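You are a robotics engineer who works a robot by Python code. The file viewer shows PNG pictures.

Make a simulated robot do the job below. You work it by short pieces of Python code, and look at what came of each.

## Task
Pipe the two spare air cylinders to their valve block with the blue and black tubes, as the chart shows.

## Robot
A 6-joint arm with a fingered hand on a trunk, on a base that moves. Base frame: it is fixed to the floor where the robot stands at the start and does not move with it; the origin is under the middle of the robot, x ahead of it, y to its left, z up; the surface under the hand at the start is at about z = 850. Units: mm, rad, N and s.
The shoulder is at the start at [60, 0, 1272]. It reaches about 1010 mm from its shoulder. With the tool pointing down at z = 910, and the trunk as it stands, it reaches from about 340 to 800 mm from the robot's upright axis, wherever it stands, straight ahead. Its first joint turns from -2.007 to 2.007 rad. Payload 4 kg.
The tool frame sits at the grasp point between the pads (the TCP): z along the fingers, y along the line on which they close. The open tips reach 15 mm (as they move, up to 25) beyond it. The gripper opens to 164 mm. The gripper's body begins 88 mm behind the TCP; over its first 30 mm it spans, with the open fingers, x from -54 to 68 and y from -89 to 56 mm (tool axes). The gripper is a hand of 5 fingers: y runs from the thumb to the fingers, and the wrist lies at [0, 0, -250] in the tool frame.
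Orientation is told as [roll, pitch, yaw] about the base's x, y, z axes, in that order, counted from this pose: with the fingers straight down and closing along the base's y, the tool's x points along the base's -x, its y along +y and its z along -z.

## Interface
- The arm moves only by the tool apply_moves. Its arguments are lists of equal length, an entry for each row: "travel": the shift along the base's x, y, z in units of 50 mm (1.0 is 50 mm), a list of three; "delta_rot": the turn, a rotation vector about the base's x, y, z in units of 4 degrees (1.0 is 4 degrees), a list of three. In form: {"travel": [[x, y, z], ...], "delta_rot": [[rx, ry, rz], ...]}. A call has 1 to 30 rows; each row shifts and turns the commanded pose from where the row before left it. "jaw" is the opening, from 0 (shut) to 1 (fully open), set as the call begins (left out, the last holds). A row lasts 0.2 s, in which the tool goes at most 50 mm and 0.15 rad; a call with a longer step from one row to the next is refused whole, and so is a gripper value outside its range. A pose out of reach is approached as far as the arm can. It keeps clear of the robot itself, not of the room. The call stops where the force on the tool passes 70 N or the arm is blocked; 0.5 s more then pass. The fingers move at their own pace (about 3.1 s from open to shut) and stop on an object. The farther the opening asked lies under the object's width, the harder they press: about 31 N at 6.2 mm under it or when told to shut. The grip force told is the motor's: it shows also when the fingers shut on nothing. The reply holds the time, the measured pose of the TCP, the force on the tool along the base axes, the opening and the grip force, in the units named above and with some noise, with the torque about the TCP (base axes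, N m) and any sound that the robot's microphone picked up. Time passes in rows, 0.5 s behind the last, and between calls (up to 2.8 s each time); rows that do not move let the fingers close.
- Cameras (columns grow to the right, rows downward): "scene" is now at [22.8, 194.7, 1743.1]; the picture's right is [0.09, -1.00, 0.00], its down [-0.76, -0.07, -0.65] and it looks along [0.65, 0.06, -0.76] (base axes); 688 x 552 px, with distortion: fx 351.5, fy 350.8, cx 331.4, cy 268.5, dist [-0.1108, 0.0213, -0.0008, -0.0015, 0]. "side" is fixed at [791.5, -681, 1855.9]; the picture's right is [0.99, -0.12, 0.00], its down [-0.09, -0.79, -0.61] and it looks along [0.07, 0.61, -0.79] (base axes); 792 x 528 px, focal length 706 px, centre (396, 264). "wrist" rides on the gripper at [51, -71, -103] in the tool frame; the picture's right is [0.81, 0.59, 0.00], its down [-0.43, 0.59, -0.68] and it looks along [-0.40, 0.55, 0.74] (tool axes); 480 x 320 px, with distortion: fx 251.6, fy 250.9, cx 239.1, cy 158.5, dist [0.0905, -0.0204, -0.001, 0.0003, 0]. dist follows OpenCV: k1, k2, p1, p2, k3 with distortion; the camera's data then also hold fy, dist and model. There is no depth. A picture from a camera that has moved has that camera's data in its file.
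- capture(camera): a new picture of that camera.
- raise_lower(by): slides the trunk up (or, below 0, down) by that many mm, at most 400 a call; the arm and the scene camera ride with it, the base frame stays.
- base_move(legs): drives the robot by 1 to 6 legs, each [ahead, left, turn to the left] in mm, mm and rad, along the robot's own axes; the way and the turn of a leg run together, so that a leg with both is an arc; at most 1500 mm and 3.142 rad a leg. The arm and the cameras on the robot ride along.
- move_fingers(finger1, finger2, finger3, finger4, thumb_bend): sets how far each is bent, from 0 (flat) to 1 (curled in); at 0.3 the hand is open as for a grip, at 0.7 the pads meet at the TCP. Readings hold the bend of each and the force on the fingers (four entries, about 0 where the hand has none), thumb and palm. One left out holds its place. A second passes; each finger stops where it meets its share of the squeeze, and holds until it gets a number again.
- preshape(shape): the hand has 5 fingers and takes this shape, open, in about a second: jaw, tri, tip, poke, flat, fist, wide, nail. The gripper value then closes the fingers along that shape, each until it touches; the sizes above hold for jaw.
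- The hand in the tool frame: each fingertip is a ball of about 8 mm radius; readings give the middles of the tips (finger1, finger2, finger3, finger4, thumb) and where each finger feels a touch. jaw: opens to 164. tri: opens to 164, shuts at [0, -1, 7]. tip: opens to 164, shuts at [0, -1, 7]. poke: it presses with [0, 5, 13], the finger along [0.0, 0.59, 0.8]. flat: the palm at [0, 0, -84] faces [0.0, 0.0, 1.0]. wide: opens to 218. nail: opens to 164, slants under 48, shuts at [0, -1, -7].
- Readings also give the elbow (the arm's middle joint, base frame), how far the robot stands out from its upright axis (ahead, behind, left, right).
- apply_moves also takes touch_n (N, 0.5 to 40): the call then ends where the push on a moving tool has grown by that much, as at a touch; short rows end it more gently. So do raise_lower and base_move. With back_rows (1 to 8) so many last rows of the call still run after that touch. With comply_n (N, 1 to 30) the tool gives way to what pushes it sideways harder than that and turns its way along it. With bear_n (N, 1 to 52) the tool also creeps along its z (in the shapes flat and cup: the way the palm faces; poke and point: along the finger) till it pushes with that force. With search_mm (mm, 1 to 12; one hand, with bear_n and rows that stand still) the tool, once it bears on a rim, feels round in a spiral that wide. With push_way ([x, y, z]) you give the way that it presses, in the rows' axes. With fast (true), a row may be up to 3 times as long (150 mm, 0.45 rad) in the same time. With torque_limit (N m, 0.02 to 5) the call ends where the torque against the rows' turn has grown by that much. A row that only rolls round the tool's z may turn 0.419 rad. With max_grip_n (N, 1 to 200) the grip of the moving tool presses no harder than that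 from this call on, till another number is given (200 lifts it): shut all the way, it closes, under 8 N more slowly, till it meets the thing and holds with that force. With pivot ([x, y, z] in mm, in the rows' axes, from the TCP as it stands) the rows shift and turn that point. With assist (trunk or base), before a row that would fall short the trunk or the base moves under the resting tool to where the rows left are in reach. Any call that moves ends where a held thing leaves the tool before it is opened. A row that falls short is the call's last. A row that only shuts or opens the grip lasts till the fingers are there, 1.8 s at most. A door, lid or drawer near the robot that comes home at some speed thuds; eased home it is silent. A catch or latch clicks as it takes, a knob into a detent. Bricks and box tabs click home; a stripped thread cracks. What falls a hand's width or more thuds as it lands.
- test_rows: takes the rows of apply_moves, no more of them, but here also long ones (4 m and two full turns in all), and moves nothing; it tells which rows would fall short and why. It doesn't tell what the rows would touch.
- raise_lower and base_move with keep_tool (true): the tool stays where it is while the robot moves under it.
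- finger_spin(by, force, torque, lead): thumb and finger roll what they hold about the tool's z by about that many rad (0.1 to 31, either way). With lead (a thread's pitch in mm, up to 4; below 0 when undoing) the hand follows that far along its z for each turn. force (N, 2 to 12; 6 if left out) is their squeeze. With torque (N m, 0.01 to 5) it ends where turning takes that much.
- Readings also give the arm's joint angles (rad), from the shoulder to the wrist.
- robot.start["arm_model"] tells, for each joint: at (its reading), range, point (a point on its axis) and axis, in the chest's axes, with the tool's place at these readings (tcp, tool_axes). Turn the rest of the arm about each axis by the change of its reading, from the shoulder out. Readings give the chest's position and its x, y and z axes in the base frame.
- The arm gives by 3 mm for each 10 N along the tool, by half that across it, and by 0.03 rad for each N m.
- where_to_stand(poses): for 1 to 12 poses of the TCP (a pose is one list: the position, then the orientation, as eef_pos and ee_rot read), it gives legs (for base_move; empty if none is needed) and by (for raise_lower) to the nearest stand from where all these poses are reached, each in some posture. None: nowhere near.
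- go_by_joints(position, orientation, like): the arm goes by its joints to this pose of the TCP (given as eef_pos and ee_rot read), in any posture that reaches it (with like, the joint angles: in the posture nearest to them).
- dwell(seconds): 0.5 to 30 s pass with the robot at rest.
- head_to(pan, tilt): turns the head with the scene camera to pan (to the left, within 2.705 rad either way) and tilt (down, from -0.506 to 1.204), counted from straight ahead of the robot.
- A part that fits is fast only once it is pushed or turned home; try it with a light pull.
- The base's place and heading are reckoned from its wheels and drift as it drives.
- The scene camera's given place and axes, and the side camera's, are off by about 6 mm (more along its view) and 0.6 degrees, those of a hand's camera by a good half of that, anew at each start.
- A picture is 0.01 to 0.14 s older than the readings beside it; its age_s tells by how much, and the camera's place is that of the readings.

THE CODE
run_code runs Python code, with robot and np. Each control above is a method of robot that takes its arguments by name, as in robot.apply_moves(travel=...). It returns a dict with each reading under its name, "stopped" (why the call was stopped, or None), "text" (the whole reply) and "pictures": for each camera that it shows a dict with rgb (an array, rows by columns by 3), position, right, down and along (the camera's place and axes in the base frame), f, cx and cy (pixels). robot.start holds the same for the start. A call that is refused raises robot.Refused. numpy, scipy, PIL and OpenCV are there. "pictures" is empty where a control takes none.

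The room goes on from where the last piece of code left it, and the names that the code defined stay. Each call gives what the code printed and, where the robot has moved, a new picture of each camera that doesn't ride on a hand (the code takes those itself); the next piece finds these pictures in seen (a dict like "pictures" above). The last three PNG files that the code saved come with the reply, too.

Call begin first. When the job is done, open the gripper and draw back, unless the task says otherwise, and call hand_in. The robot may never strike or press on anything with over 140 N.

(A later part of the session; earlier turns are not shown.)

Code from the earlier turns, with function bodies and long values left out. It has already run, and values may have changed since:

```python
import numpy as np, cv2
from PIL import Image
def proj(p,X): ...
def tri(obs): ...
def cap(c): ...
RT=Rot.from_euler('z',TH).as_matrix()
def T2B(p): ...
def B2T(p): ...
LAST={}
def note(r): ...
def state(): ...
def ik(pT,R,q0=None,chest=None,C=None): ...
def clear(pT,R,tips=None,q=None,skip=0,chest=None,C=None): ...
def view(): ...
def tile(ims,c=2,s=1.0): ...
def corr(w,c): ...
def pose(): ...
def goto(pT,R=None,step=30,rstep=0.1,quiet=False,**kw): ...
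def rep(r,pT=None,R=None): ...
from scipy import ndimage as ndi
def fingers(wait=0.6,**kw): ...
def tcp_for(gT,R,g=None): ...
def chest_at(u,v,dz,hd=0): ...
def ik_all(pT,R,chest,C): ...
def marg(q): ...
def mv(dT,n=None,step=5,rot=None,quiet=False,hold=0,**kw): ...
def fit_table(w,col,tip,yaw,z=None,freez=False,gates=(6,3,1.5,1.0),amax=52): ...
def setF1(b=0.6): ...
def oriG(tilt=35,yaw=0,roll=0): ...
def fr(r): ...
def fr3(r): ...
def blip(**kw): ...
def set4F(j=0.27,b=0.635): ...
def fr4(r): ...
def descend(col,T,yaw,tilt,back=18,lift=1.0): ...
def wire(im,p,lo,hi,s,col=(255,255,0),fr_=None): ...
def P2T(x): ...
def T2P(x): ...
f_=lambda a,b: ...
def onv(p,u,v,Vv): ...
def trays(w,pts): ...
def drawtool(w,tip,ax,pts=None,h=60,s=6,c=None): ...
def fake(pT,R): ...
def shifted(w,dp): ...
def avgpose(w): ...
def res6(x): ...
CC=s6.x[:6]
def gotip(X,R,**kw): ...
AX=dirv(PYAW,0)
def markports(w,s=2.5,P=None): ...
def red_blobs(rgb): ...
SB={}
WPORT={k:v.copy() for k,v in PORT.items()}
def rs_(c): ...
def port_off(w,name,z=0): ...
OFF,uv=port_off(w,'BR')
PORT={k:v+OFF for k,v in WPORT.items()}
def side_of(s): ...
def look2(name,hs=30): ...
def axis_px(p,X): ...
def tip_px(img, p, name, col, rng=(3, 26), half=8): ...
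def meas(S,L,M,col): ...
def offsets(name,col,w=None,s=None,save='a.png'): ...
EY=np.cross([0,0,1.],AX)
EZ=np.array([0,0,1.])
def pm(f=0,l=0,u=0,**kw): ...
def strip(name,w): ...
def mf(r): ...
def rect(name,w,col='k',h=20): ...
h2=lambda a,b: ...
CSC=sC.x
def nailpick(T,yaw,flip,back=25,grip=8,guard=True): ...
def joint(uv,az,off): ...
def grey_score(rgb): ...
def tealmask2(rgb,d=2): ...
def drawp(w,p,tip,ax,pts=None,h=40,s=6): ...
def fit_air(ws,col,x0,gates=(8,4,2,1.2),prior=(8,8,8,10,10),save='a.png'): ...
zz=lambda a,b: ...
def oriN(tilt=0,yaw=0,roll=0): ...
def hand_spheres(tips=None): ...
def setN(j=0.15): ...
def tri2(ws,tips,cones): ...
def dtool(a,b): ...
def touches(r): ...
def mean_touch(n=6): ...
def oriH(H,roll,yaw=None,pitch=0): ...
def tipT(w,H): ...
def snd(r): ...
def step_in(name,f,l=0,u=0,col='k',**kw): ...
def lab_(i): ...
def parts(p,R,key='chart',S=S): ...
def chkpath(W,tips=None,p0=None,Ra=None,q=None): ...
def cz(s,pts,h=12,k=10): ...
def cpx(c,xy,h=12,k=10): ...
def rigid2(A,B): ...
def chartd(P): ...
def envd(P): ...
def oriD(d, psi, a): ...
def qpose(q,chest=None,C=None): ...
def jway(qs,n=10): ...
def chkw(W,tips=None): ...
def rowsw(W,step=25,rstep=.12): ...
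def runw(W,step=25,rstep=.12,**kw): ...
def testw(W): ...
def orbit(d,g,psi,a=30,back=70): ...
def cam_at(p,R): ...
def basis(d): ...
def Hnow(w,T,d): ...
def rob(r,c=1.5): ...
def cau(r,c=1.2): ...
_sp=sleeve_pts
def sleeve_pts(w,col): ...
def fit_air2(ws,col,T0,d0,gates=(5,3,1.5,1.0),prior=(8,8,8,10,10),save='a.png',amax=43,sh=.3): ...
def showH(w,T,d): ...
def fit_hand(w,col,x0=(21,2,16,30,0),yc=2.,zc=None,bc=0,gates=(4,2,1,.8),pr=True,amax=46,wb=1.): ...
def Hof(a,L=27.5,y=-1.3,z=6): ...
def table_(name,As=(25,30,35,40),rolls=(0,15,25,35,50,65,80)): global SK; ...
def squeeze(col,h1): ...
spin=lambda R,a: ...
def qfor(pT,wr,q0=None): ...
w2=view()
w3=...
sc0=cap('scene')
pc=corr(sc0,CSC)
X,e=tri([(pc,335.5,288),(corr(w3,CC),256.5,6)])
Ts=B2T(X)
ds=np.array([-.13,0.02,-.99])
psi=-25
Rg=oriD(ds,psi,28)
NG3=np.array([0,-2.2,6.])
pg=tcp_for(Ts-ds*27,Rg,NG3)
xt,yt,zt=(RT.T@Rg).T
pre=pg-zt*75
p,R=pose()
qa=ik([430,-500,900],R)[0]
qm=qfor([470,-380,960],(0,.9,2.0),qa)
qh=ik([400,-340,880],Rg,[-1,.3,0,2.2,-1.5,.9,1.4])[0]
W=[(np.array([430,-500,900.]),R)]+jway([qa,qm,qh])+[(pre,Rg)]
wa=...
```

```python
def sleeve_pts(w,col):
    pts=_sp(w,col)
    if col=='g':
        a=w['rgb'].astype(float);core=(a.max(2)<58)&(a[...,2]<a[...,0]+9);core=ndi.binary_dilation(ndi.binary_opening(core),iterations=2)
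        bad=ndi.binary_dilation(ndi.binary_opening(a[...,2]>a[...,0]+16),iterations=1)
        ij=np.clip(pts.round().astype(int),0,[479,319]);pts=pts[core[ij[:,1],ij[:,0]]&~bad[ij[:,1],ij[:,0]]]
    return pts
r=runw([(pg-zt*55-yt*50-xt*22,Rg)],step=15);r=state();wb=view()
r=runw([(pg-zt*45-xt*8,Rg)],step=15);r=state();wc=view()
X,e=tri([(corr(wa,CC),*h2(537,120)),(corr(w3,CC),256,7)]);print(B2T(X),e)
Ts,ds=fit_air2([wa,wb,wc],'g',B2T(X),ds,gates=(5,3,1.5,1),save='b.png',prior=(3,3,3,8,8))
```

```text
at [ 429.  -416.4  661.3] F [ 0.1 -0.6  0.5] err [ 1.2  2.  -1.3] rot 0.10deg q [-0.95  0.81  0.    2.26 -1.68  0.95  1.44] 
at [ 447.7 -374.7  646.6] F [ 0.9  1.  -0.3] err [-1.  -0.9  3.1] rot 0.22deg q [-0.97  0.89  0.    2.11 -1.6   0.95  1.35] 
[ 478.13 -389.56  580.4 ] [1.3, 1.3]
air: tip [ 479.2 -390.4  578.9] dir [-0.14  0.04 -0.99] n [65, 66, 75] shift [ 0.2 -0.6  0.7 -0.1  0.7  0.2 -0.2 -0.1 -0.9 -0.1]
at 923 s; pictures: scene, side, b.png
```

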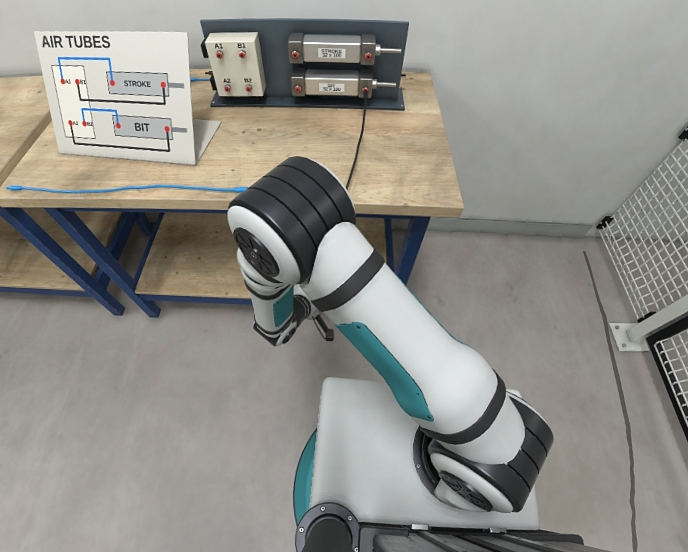

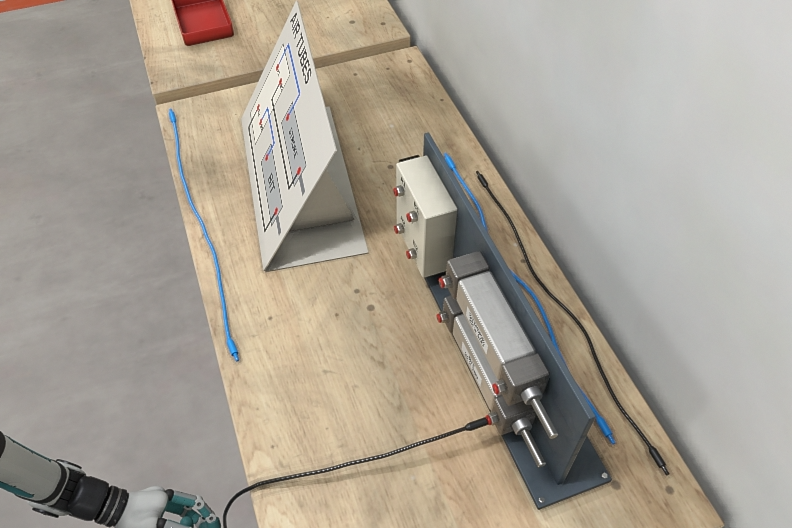

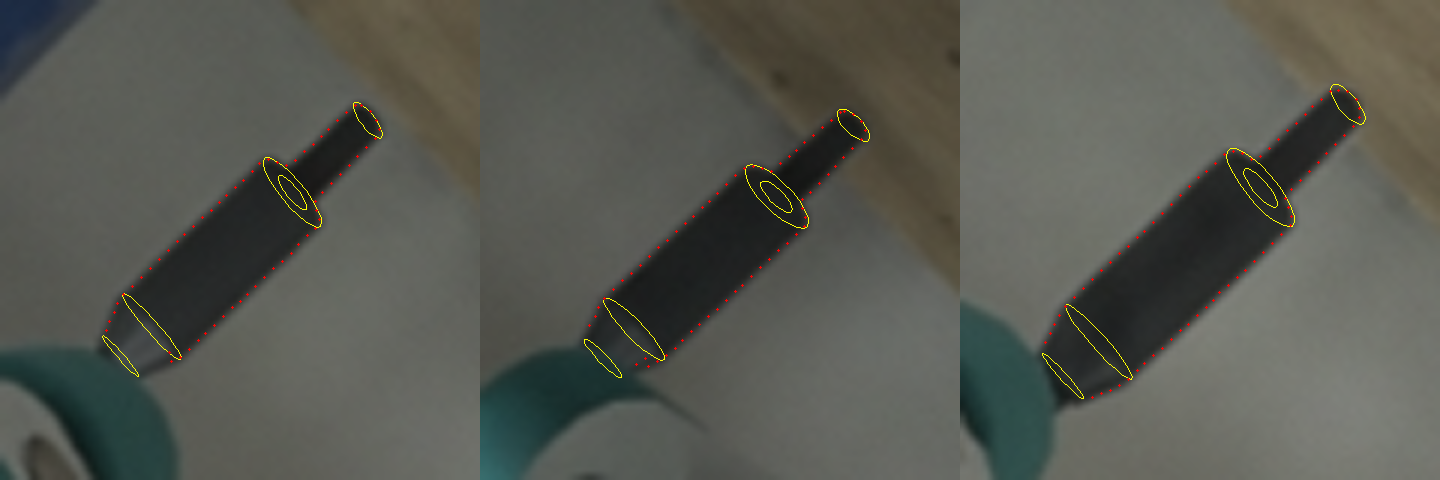

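```python
def zL(h,zr=6.5):
    ax=dtool(*h[3:]);c=h[:3]-ax*h[0]/ax[0];return c[2],(h[:3]-np.array([0,c[1],zr]))@ax
def cage(col,a=28,zt_=6.5,Lt=27.3,it=4,amax=46):
    ims=[];h=np.r_[np.array([0,-2.2,zt_])+dtool(a,0)*Lt,a,0]
    for i in range(it):
        r=fingers(finger2=.675,finger3=.675,thumb_bend=.675,wait=1.0);w=view();t=np.array(LAST['fingertips'])
        yc=(t[1,1]+t[2,1])/4+t[4,1]/2
        h,im=fit_hand(w,col,x0=h,yc=yc,gates=(6,3,1.5,.8),amax=amax);ims.append(cv2.resize(im,(480,480)));z,L=zL(h);print('  z %.1f L %.1f'%(z,L),t[[1,2,4]].tolist(),[LAST['finger forces'][j] for j in(1,2,4)])
        if abs(z-zt_)<1.3 and abs(L-Lt)<1.2: ok=True;break
        ok=False
        if i==it-1: break
        fingers(finger2=.65,finger3=.65,thumb_bend=.645,wait=.5);R=pose()[1];ax=dtool(*h[3:])
        perp=np.array([-ax[2],0,ax[0]]);dT=B2T(R@(perp*(z-zt_)*ax[0]+ax*(L-Lt)))
        mv(dT*.9,quiet=True,hold=4,step=2)
    tile(ims,min(3,len(ims))).save('a.png');return ok,h
Rg=oriD(ds,psi,28);pg=tcp_for(Ts-ds*27.3,Rg,NG3);xt,yt,zt=(RT.T@Rg).T
r=runw([(pg-zt*25,Rg)],step=10);r=runw([(pg,Rg)],step=3);r=state()
ok,h1=cage('g');print(ok)
```

```text
at [ 461.4 -378.4  623.4] F [-0.2  0.6 -0.6] err [ 0.1  0.3 -0.7] rot 0.32deg q [-0.93  0.95  0.    2.07 -1.68  0.92  1.4 ] 
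at [ 478.7 -386.5  608.8] F [ 1.2  0.3 -0.4] err [-0.8  1.  -0.6] rot 0.37deg q [-0.88  0.99  0.    2.03 -1.72  0.91  1.4 ] 
in hand: tip [22.9 -0.9 20.8] a 28.3 b 0.0 axis at x=0 [ 0.  -0.9  8.5] len 26.0 n 128 dil -0.09
  z 8.5 L 26.9 [[8.8, 11.4, 7.8], [-8.1, 12.3, 7.0], [0.3, -13.5, 7.4]] [0.1, 0.0, 0.2]
in hand: tip [23.9 -2.  18.4] a 29.2 b -0.2 axis at x=0 [ 0.  -1.9  5.1] len 27.4 n 130 dil -0.02
  z 5.1 L 26.7 [[8.8, 12.2, 7.9], [-7.9, 12.1, 7.6], [-0.1, -15.6, 6.8]] [0.2, 0.1, 0.2]
in hand: tip [24.6 -1.9 19.6] a 28.7 b -0.2 axis at x=0 [ 0.  -1.8  6.2] len 28.1 n 129 dil -0.11
  z 6.2 L 27.9 [[9.6, 12.5, 7.1], [-8.1, 11.8, 7.7], [-0.3, -15.7, 7.1]] [0.3, 0.1, 0.3]
True
at 939 s; pictures: scene, side, a.png
```

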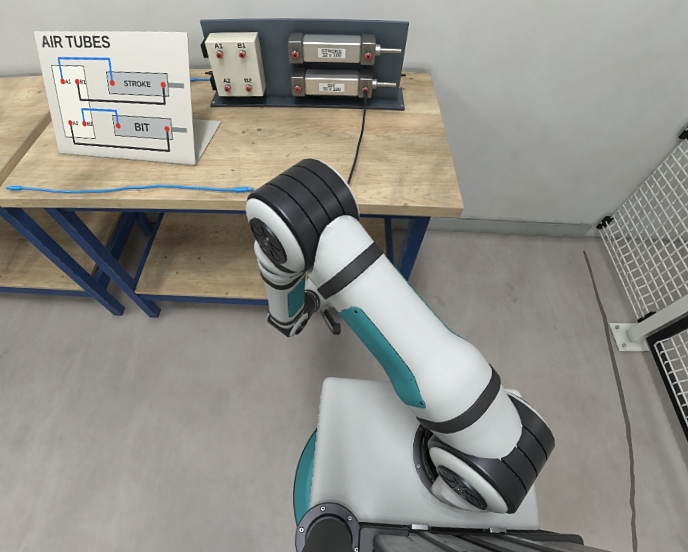

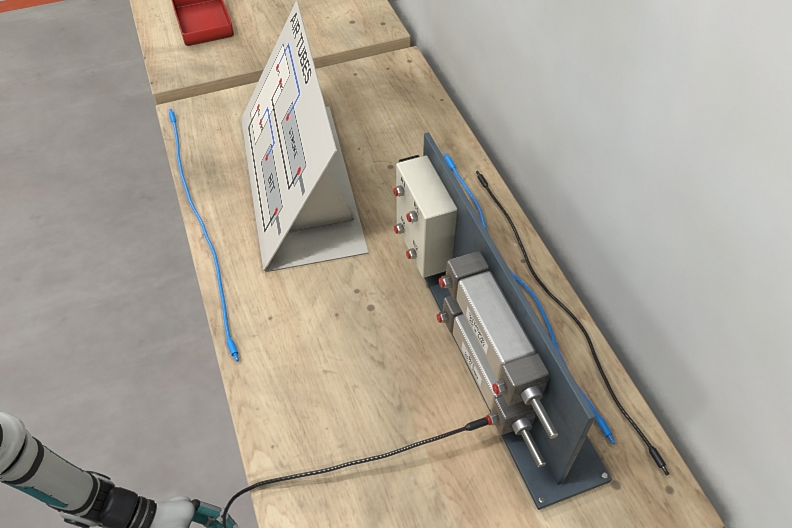

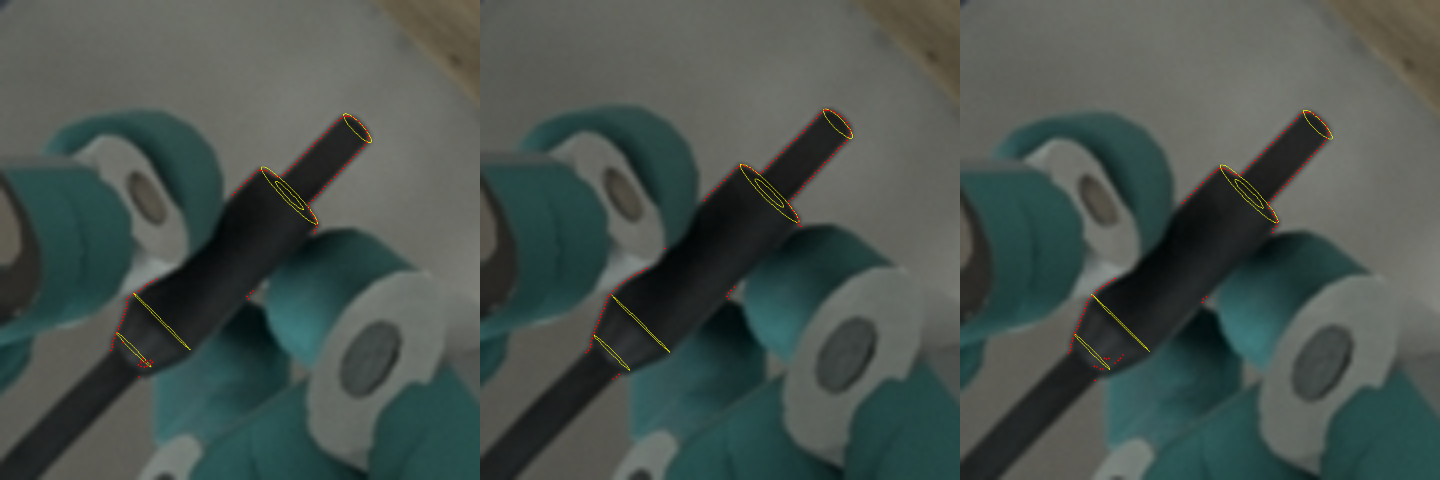

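```python
def squeeze(col,h1,T=(8,10),f=(.78,.83,.78)):
    r=fingers(finger2=f[0],finger3=f[1],thumb_bend=f[2],wait=2.0);fr3(r);mt=mean_touch(6);print(mt)
    if any(mt[i] is None for i in(1,2,4)): print('NO GRIP');Image.fromarray(view()['rgb']).save('a.png');return None,None
    yc=(mt[1][1]+mt[2][1])/4+mt[4][1]/2;H,im=fit_hand(view(),col,x0=h1,yc=yc,gates=(5,3,1.5,.8),wb=.4);ims=[im]
    for t in T:
        r=note(robot.dwell(seconds=t));H,im=fit_hand(view(),col,x0=H,yc=yc,gates=(2,1.5,.8),wb=.4);ims.append(im)
    fr3(r);tile(ims,len(ims),2/3).save('a.png');return H,yc
H,yc=squeeze('g',h1)
```

```text
open 44.1 grip 17.4 tips [[6.4, 12.3, 5.6], [-6.1, 10.7, 5.6], [-0.3, -10.9, 7.7]] ff [0.0, 9.7, 9.1, 0.0, 16.1, 0.1] F [ 0.3 -0.8 -0.2] ['touch: [-, [5.8, 6.6, 7.4], [-3.7, 7.0, 3.5], -, [-0.6, -5.8, 6.7]]']
[None, array([6.08, 6.93, 6.75]), array([-4.08,  7.03,  3.93]), None, array([-0.1 , -5.07,  5.98])]
in hand: tip [23.   0.9 21.7] a 33.4 b -0.0 axis at x=0 [0.  0.9 6.6] len 27.5 n 90 dil -0.11
in hand: tip [23.   0.8 21.6] a 33.1 b -0.2 axis at x=0 [-0.   0.9  6.6] len 27.5 n 88 dil -0.11
in hand: tip [22.9  1.  21.8] a 33.7 b 0.2 axis at x=0 [0.  0.9 6.6] len 27.5 n 89 dil -0.10
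open 44.1 grip 17.1 tips [[6.4, 12.3, 5.6], [-6.1, 10.7, 5.6], [-0.3, -10.9, 7.7]] ff [0.0, 9.8, 9.0, 0.0, 16.1, 0.0] F [0.3 0.3 0.7] ['touch: [-, [5.6, 6.6, 7.1], [-3.8, 7.0, 4.0], -, [0.3, -4.5, 6.2]]']
at 965 s; pictures: scene, side, a.png
```

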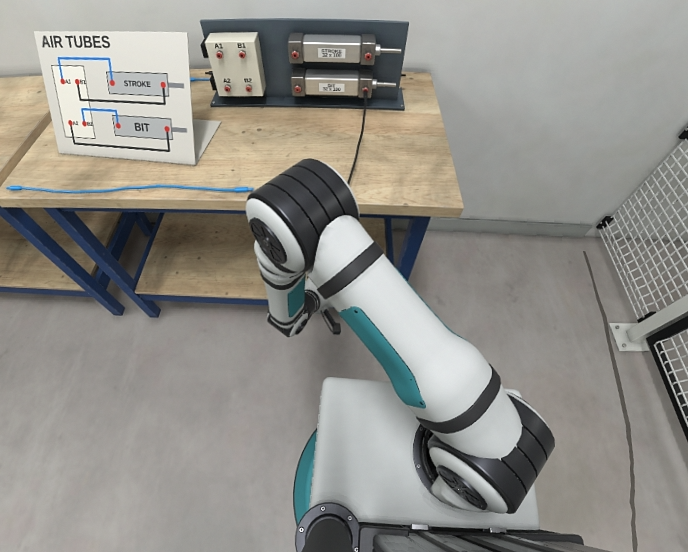

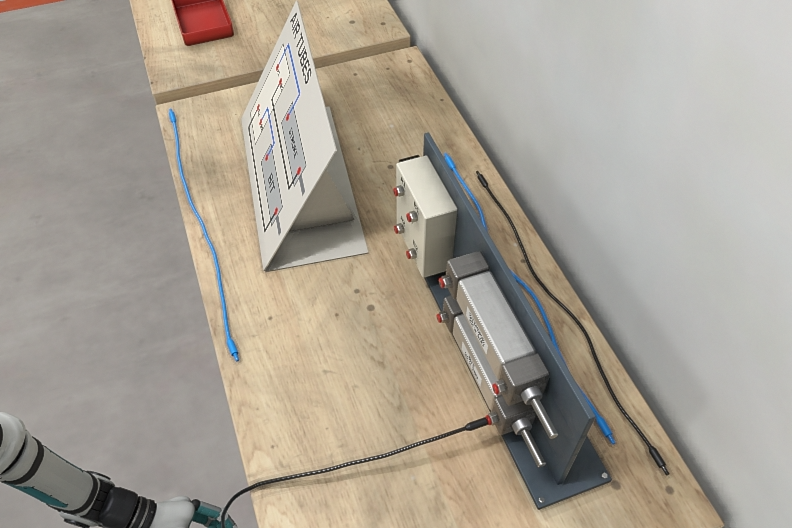

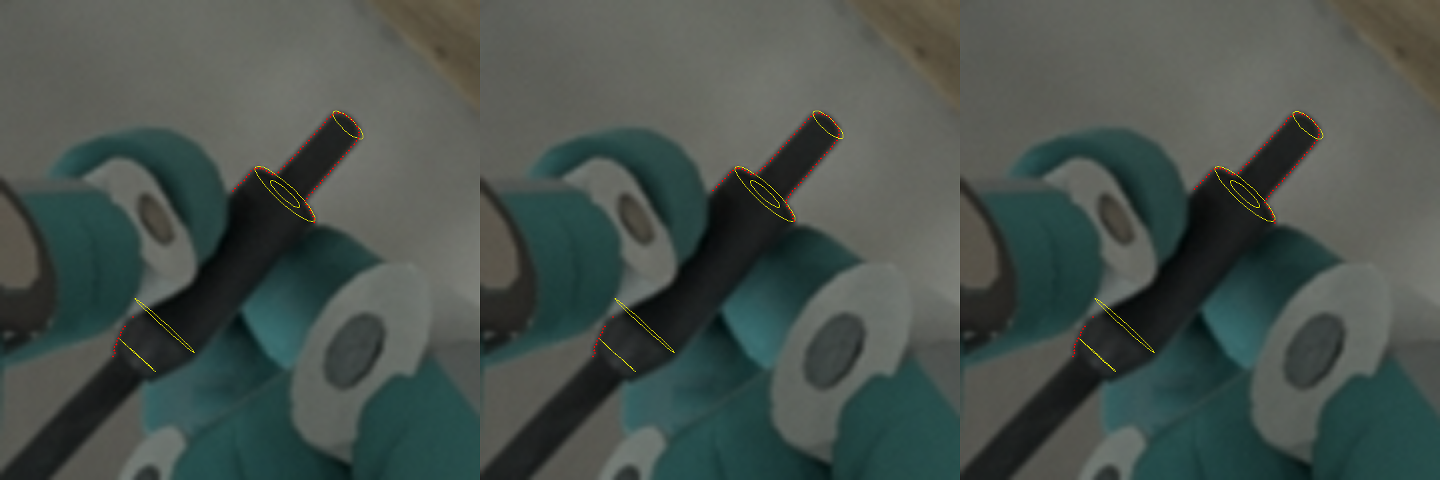

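```python
r=fingers(finger4=.6,wait=.5);TGn=r['fingertips'];SK=[PORT['A2']]
for (bu,bv,dz) in((126,-609,-330),(120,-470,-330),(120,-470,-400),(110,-350,-400)):
    ch,C=chest_at(bu,bv,dz)
    for roll in(22,):
        R=oriH(H,roll);p=tcp_for(PORT['A2']+AX*14,R,H[:3])
        qs=[q for q in ik_all(p,R,ch,C) if marg(q)>0.03 and q[5]>0]
        if qs: print(bu,bv,dz,roll,[(q.round(2).tolist(),{k:v for k,v in clear(p,R,TGn,q,chest=ch,C=C).items() if v<40}) for q in qs])
p,R=pose();p1=np.array([440,-350,740.]);q1=ik(p1,R)[0]
q2=qfor([440,-290,920],(-1.0,.8,1.7),q1);q3=qfor([470,-230,980],(0,.85,1.3),q2)
for q in(q1,q2,q3): print(q.round(2),'tip dir',B2T(qpose(q)[1]@dtool(*H[3:])).round(2),'z',B2T(qpose(q)[1][:,2]).round(2))
W=[(p1,R)]+jway([q1,q2,q3])
if chkw(W):
    r=runw(W,step=15,rstep=.08);fr3(r);w=view();Image.fromarray(markports(w,2)).save('a.png')
```

```text
126 -609 -330 22 [([-0.71, 1.0, 0.0, 0.61, -0.13, 0.85, 2.41], {'panel': 11, 'fit': 11, 'chart': 27})]
120 -470 -330 22 [([-0.54, 0.66, 0.0, 1.19, 0.02, 0.6, 2.17], {'panel': 11, 'fit': 11, 'chart': 27})]
120 -470 -400 22 [([-0.54, 0.64, 0.0, 1.06, 0.01, 0.76, 2.18], {'panel': 11, 'fit': 11, 'chart': 27})]
110 -350 -400 22 [([-0.36, 0.49, 0.0, 1.29, 0.19, 0.7, 1.9], {'panel': 11, 'fit': 11, 'chart': 27})]
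[-1.01  0.63  0.    2.16 -1.42  0.94  1.11] tip dir [-0.05  0.   -1.  ] z [ 0.72 -0.35 -0.59]
[-0.97  0.14  0.    2.13 -1.    0.8   1.7 ] tip dir [ 0.42  0.77 -0.49] z [ 0.66 -0.11 -0.74]
[-0.72  0.19  0.    1.77  0.    0.85  1.3 ] tip dir [ 0.56  0.79 -0.26] z [ 0.25  0.22 -0.94]
way {'table': 77, 'panel': 393, 'fit': 379, 'chart': 286, 'wall': 675} ikerr 0.0 margin 0.40 min|q5| 0.80 qend [-0.72  0.19  0.    1.77  0.    0.85  1.3 ]
at [ 469.8 -231.   978.7] F [ 0.6 -0.6 -0.5] err [-0.2 -1.  -1.3] rot 0.32deg q [-0.72  0.18  0.    1.78 -0.    0.84  1.3 ] 
open 44.1 grip 17.0 tips [[6.4, 12.3, 5.6], [-6.1, 10.7, 5.6], [-0.3, -10.9, 7.7]] ff [0.0, 10.5, 8.5, 0.0, 15.5, 0.0] F [ 0.6 -0.6 -0.5] ['touch: [-, [6.2, 6.2, 7.7], [-3.5, 6.1, 3.5], -, [1.2, -5.4, 6.0]]']
at 976 s; pictures: scene, side, a.png
```

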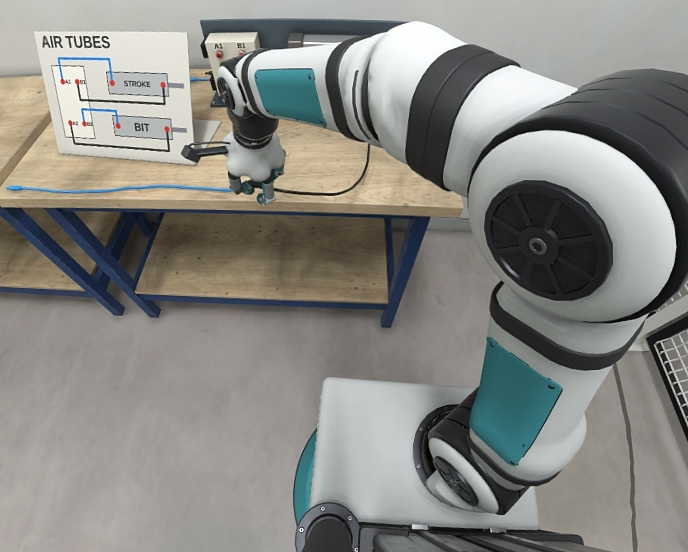

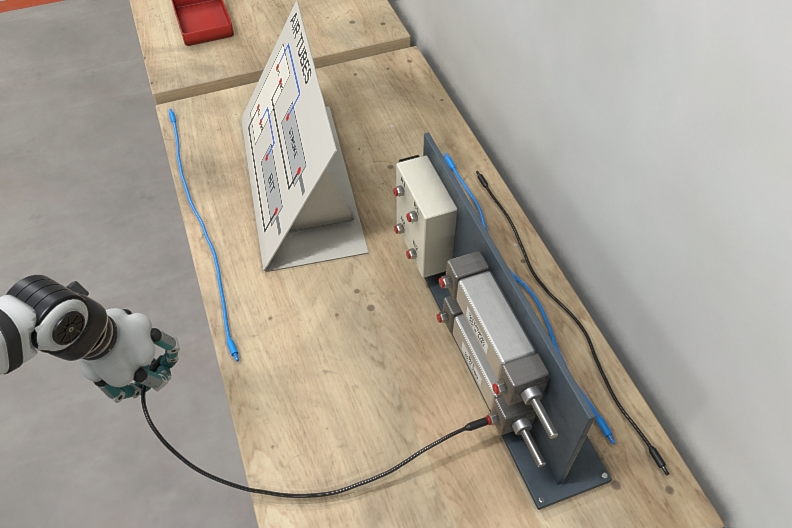

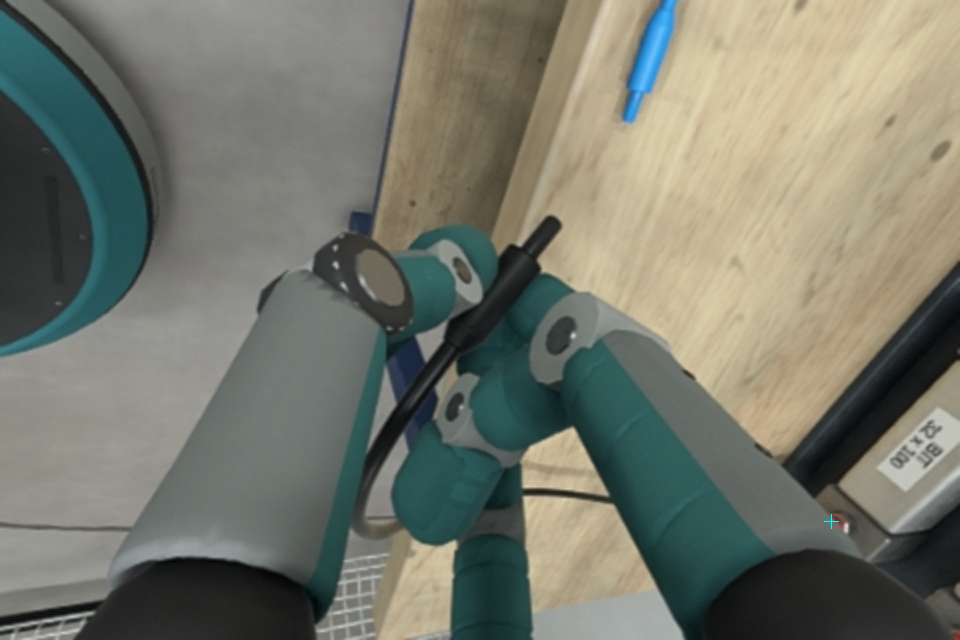

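```python
r=goto([470,-300,980],quiet=True)
r=note(robot.base_move(legs=[[140,139,0]]));rep(r);print(B2T(r['chest position']))
r=note(robot.raise_lower(by=-70,keep_tool=True));rep(r)
R=oriH(H,22);W=[(tcp_for([760,-150,960],R,H[:3]),R),(tcp_for(PORT['A2']-AX*45+[0,-25,5],R,H[:3]),R)]
if chkw(W):
    r=runw(W,step=15,rstep=.08);fr3(r);w=view();Image.fromarray(markports(w,2)).save('a.png')
```

```text
at [ 611.5 -156.1  980.1] F [-0.  -0.6 -0.3] q [-0.61  0.07  0.    1.91  0.05  0.83  1.16] 
[ 119.74 -468.2   992.4 ]
at [ 610.6 -156.4  980.2] F [-0.1  0.3 -0.7] q [-0.61  0.02  0.    1.78  0.04  1.    1.17] 
way {'table': 59, 'panel': 71, 'fit': 58, 'chart': 17, 'wall': 359} ikerr 0.0 margin 0.36 min|q5| 0.51 qend [-0.55  0.44  0.    1.46  0.01  0.54  2.19]
at [808.8 -81.  932.6] F [ 0.1 -0.  -0.4] err [-1.1  0.8 -1.8] rot 0.16deg q [-0.55  0.44  0.    1.48  0.    0.53  2.19] 
open 44.0 grip 16.9 tips [[6.4, 12.3, 5.6], [-6.1, 10.7, 5.6], [-0.3, -10.9, 7.7]] ff [0.0, 10.7, 8.4, 0.0, 15.4, 0.0] F [ 0.1 -0.  -0.4] ['touch: [-, [6.2, 7.0, 6.5], [-3.5, 6.3, 3.6], -, [1.0, -5.1, 6.4]]']
at 986 s; pictures: scene, side, a.png
```

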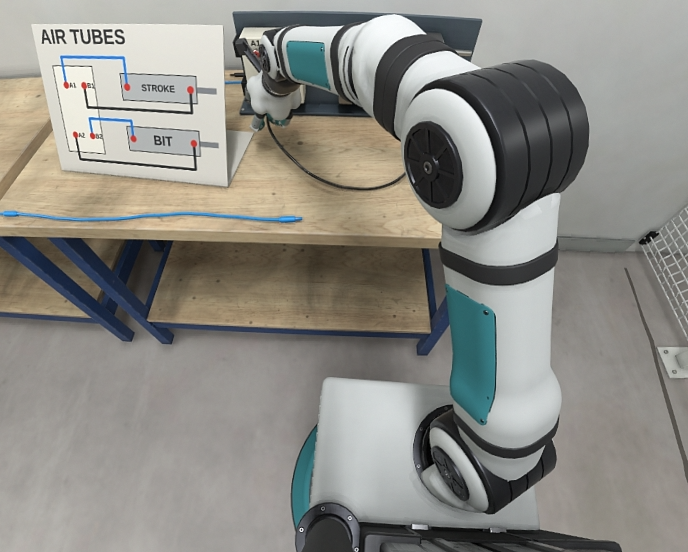

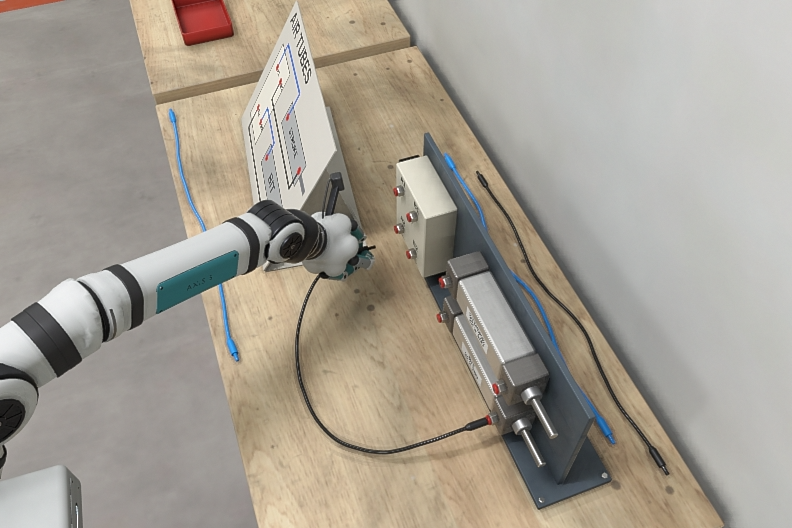

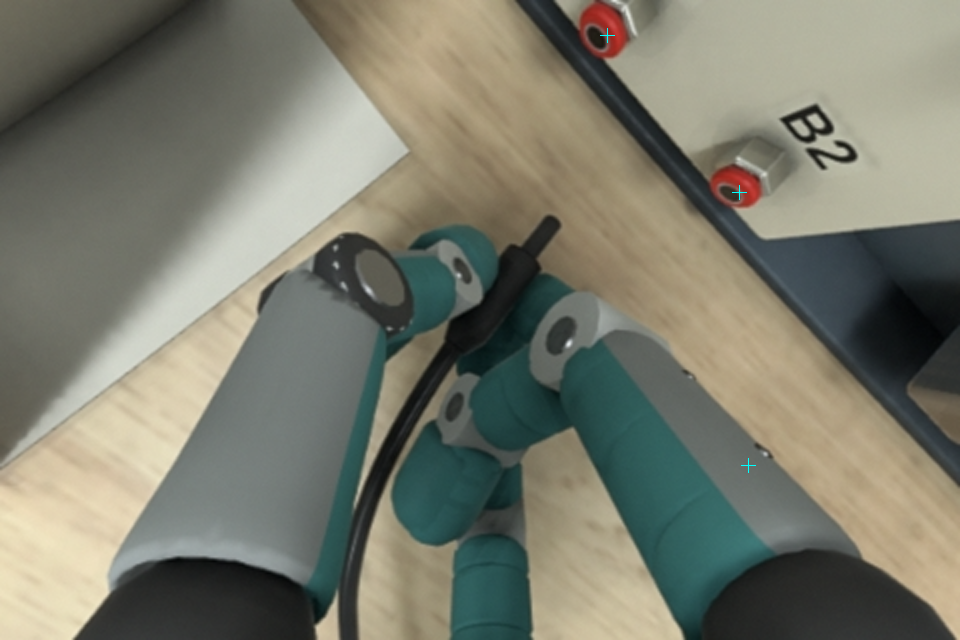

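```python
def setoff(w,names):
    global OFF,PORT
    o=[port_off(w,n) for n in names];print([x[0].round(1) for x in o]);OFF=np.mean([x[0] for x in o],0);PORT={k:WPORT[k]+OFF for k in WPORT}
setoff(w,['A2','B2']);SK=[PORT['A2']]
H,im=fit_hand(w,'k',x0=H,yc=yc,gates=(2,1.5,.8),wb=.4)
R=oriH(H,22);W=[(tcp_for(PORT['A2']-AX*20,R,H[:3]),R)]
if chkw(W):
    r=runw(W,step=8,touch_n=2.5);w=view();setoff(w,['A2']);r=gotip(PORT['A2']-AX*7,R,step=4,touch_n=2.5)
    w,s=look2('A2');o,uv=port_off(w,'A2');print('tip-port',np.array([AX,EY,EZ])@(tipT(w,H)-(WPORT['A2']+o)))
    offsets('A2','k',w,s,save='b.png')
```

```text
[array([-6.1,  5.2,  0. ]), array([-5.8,  5.7,  0. ])]
in hand: tip [22.2  0.3 22.3] a 37.2 b -1.2 axis at x=0 [-0.   0.9  5.5] len 27.9 n 98 dil -0.09
way {'table': 52, 'panel': 47, 'fit': 38, 'chart': 0, 'wall': 338} ikerr 0.0 margin 0.63 min|q5| 0.52 qend [-0.59  0.53  0.    1.37 -0.14  0.52  2.37]
at 986 s; pictures: none, as the robot has not moved
```

```python
Image.fromarray(im).save('c.png');H=np.array([22.4,.5,22.1,36,-1])
R=oriH(H,31);W=[(tcp_for(PORT['A2']-AX*30+[0,-12,0],R,H[:3]),R),(tcp_for(PORT['A2']-AX*18,R,H[:3]),R)]
print(clear(tcp_for(PORT['A2']+AX*17,R,H[:3]),R))
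if chkw(W):
    r=runw(W,step=8,touch_n=2.5);w=view();setoff(w,['A2']);r=gotip(PORT['A2']-AX*7,R,step=4,touch_n=2.5)
    w,s=look2('A2');o,uv=port_off(w,'A2');print('tip-port',np.array([AX,EY,EZ])@(tipT(w,H)-(WPORT['A2']+o)))
    offsets('A2','k',w,s,save='b.png')
```

```text
{'table': 53, 'panel': 9, 'fit': 5, 'chart': 36, 'wall': 301}
way {'table': 53, 'panel': 44, 'fit': 35, 'chart': 18, 'wall': 335} ikerr 0.0 margin 0.76 min|q5| 0.39 qend [-0.54  0.51  0.    1.43  0.19  0.42  2.13]
at [835.5 -53.5 927.7] F [-0.2 -0.4  0.3] err [ 1.2  0.6 -0.9] rot 0.35deg q [-0.54  0.5   0.    1.43  0.21  0.42  2.11] 
[array([-5.1,  5.7,  0. ])]
at [845.6 -53.4 928.8] F [-0.3 -0.5 -1.1] err [-0.6  0.1  0.3] rot 0.61deg q [-0.53  0.53  0.    1.39  0.18  0.44  2.14] 
tip-port [-7.97  0.28  0.27]
  gap 1.2 lat 0.15 ang 7.6 n 13 J(left,up) [-1.    0.05]
  none J(left,up) [-0.78 -0.63]
at 991 s; pictures: scene, side, c.png, a.png, b.png
```

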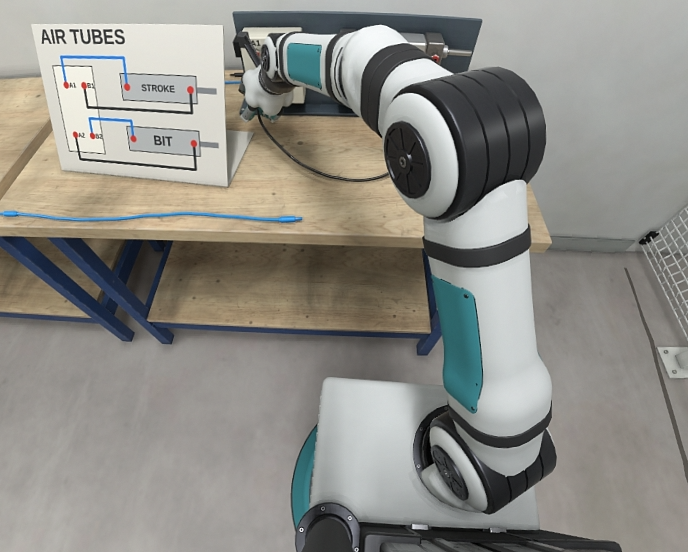

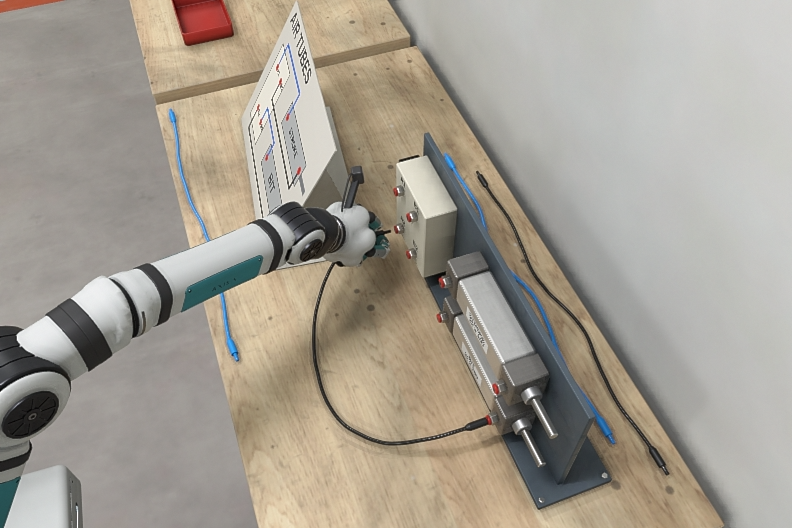

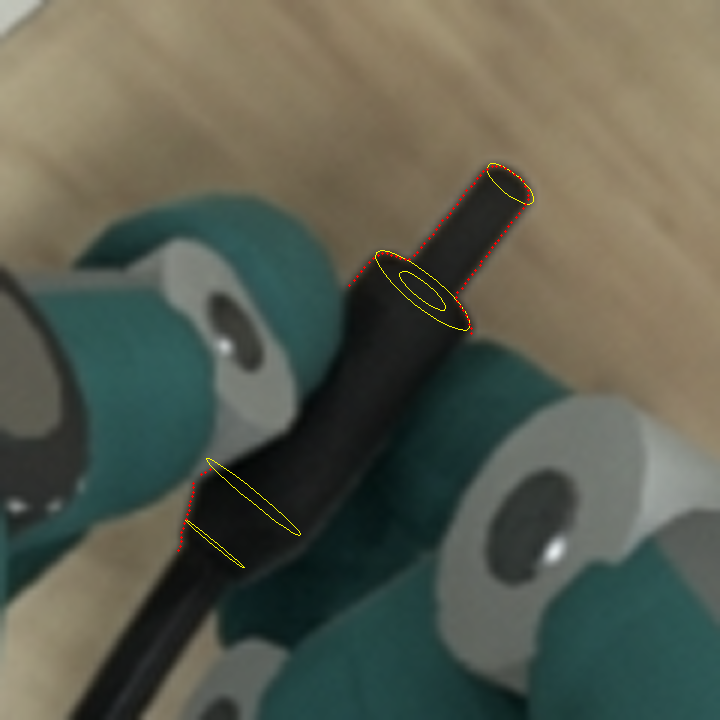

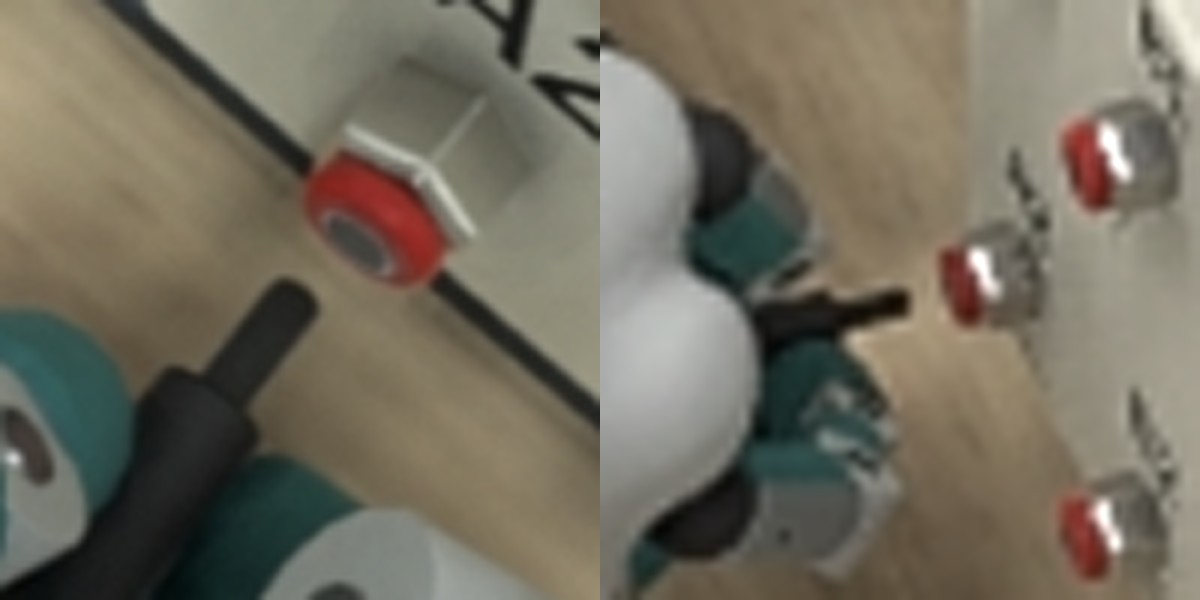

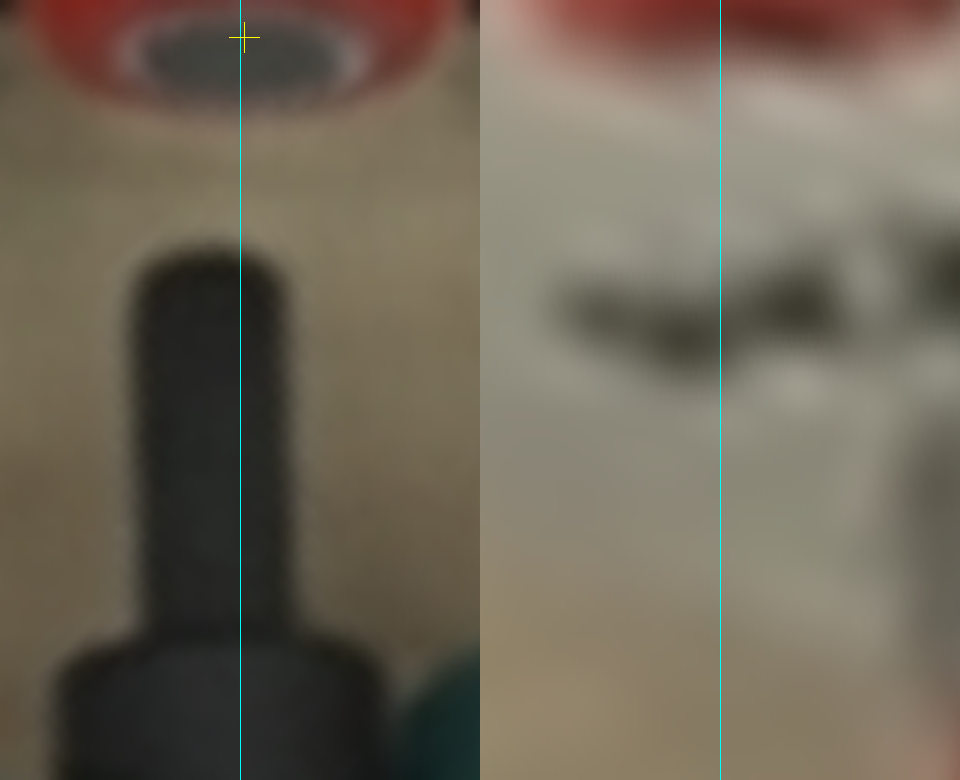

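```python
def tip_px(img,p,name,col,rng=(3,26),half=8):
    X=PORT[name];e,n,sa,J,Ja=axis_px(p,X)
    if img.shape[1]>700: c=np.array(SB[name][:2],float)
    else:
        B=red_blobs(img);uv=proj(p,T2B(X+AX*2));d=np.linalg.norm(B[:,:2]-uv,axis=1);c=B[d.argmin(),:2]
    a=img.astype(np.float32)
    sc_=-(a[...,0]*.6+a[...,1]*.4) if col=='k' else (a[...,2]-a[...,0])
    S=np.arange(0,rng[1],.25);L=np.arange(-half,half+.01,.1)*np.linalg.norm(J)
    UV=c[None,None]-(S[:,None,None]+2)*sa*e+L[None,:,None]*n+2*sa*e*0
    M=cv2.remap(sc_,UV[...,0].astype(np.float32),UV[...,1].astype(np.float32),cv2.INTER_CUBIC)
    UV=UV+4*sa*e
    vis=cv2.remap(img,UV[...,0].astype(np.float32),UV[...,1].astype(np.float32),cv2.INTER_CUBIC)
    return S,L/np.linalg.norm(J),M,vis,J/np.linalg.norm(J),Ja/sa
def offsets(name,col,w=None,s=None,save='a.png',smin=2.5):
    w=w or view();s=s or cap('side');out=[];vs=[]
    for img,p in((w['rgb'],corr(w,CC)),(s['rgb'],side_of(s))):
        S,L,M,vis,J,Ja=tip_px(img,p,name,col);M=M.copy();M[S<smin]=np.median(M[(S>3)&(S<8)][:,np.r_[0:15,-15:0]]);m=meas(S,L,M,col);out.append((m,J))
        v=cv2.resize(vis,(480,780),interpolation=cv2.INTER_CUBIC);cv2.line(v,(240,0),(240,780),(0,255,255),1)
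        if m: cv2.drawMarker(v,(int(240+m[1]*30),int((m[0]+4)*30)),(255,255,0),cv2.MARKER_CROSS,30,1)
        vs.append(v)
        print('  gap %.1f lat %.2f ang %.1f n %d'%m if m else '  none','J(left,up)',J.round(2))
    if save: Image.fromarray(np.hstack(vs)).save(save)
    if out[0][0] and out[1][0]:
        A=np.array([out[0][1],out[1][1]]);b=np.array([out[0][0][1],out[1][0][1]]);print('  tip offset (left,up):',np.linalg.solve(A,b).round(1))
    return out
print(SB);o_=offsets('A2','k',w,s,save='b.png',smin=4.5)
```

```text
{'A1': array([395.14, 191.23]), 'B1': array([408.33, 216.85]), 'A2': array([395.7 , 229.64]), 'B2': array([407.6 , 253.92]), 'SC': array([441.24, 281.88]), 'BC': array([438.54, 317.36]), 'SR': array([495.33, 388.18]), 'BR': array([488.11, 419.6 ])}
  gap 8.8 lat -1.14 ang -2.0 n 37 J(left,up) [-1.    0.05]
  gap 7.8 lat -1.03 ang 0.3 n 37 J(left,up) [-0.78 -0.63]
  tip offset (left,up): [1.2 0.2]
at 991 s; pictures: b.png
```

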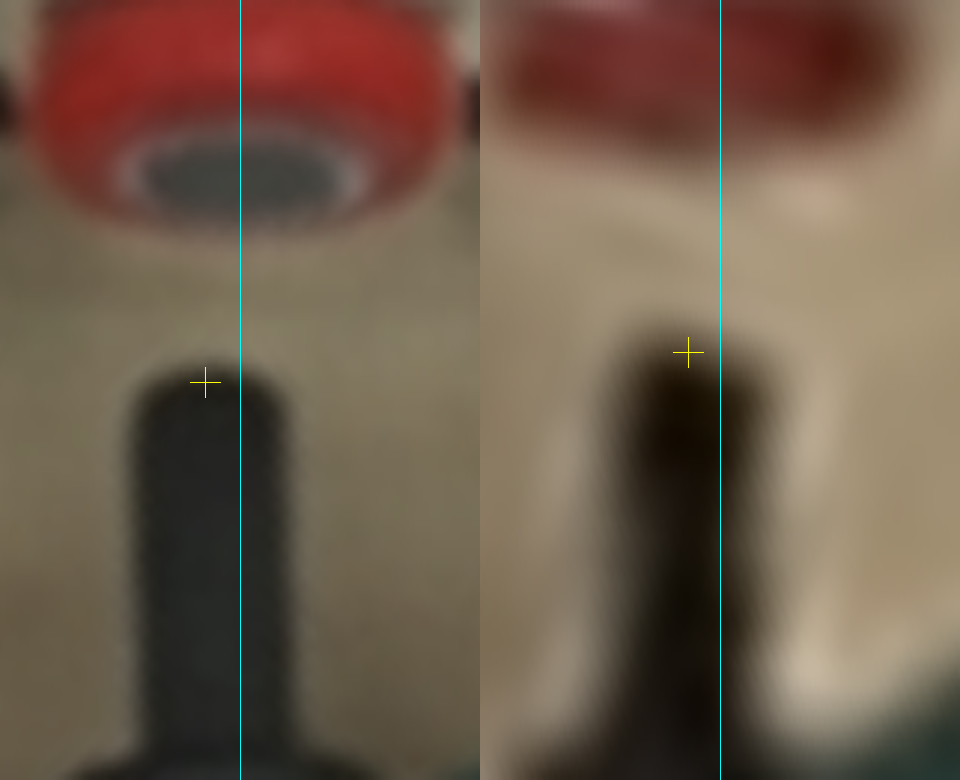

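```python
r=pm(4,-1.1,0.2,hold=2)
o_=offsets('A2','k',save='b.png',smin=4.2)
```

```text
at [850.9 -53.6 928.2] F [-0.3  0.2 -0.1] q [-0.53  0.54  0.    1.37  0.18  0.44  2.13] 
  gap 4.5 lat 0.37 ang -2.1 n 37 J(left,up) [-1.    0.05]
  gap 4.2 lat 0.03 ang 0.0 n 37 J(left,up) [-0.78 -0.63]
  tip offset (left,up): [-0.4  0.4]
at 992 s; pictures: scene, side, b.png
```

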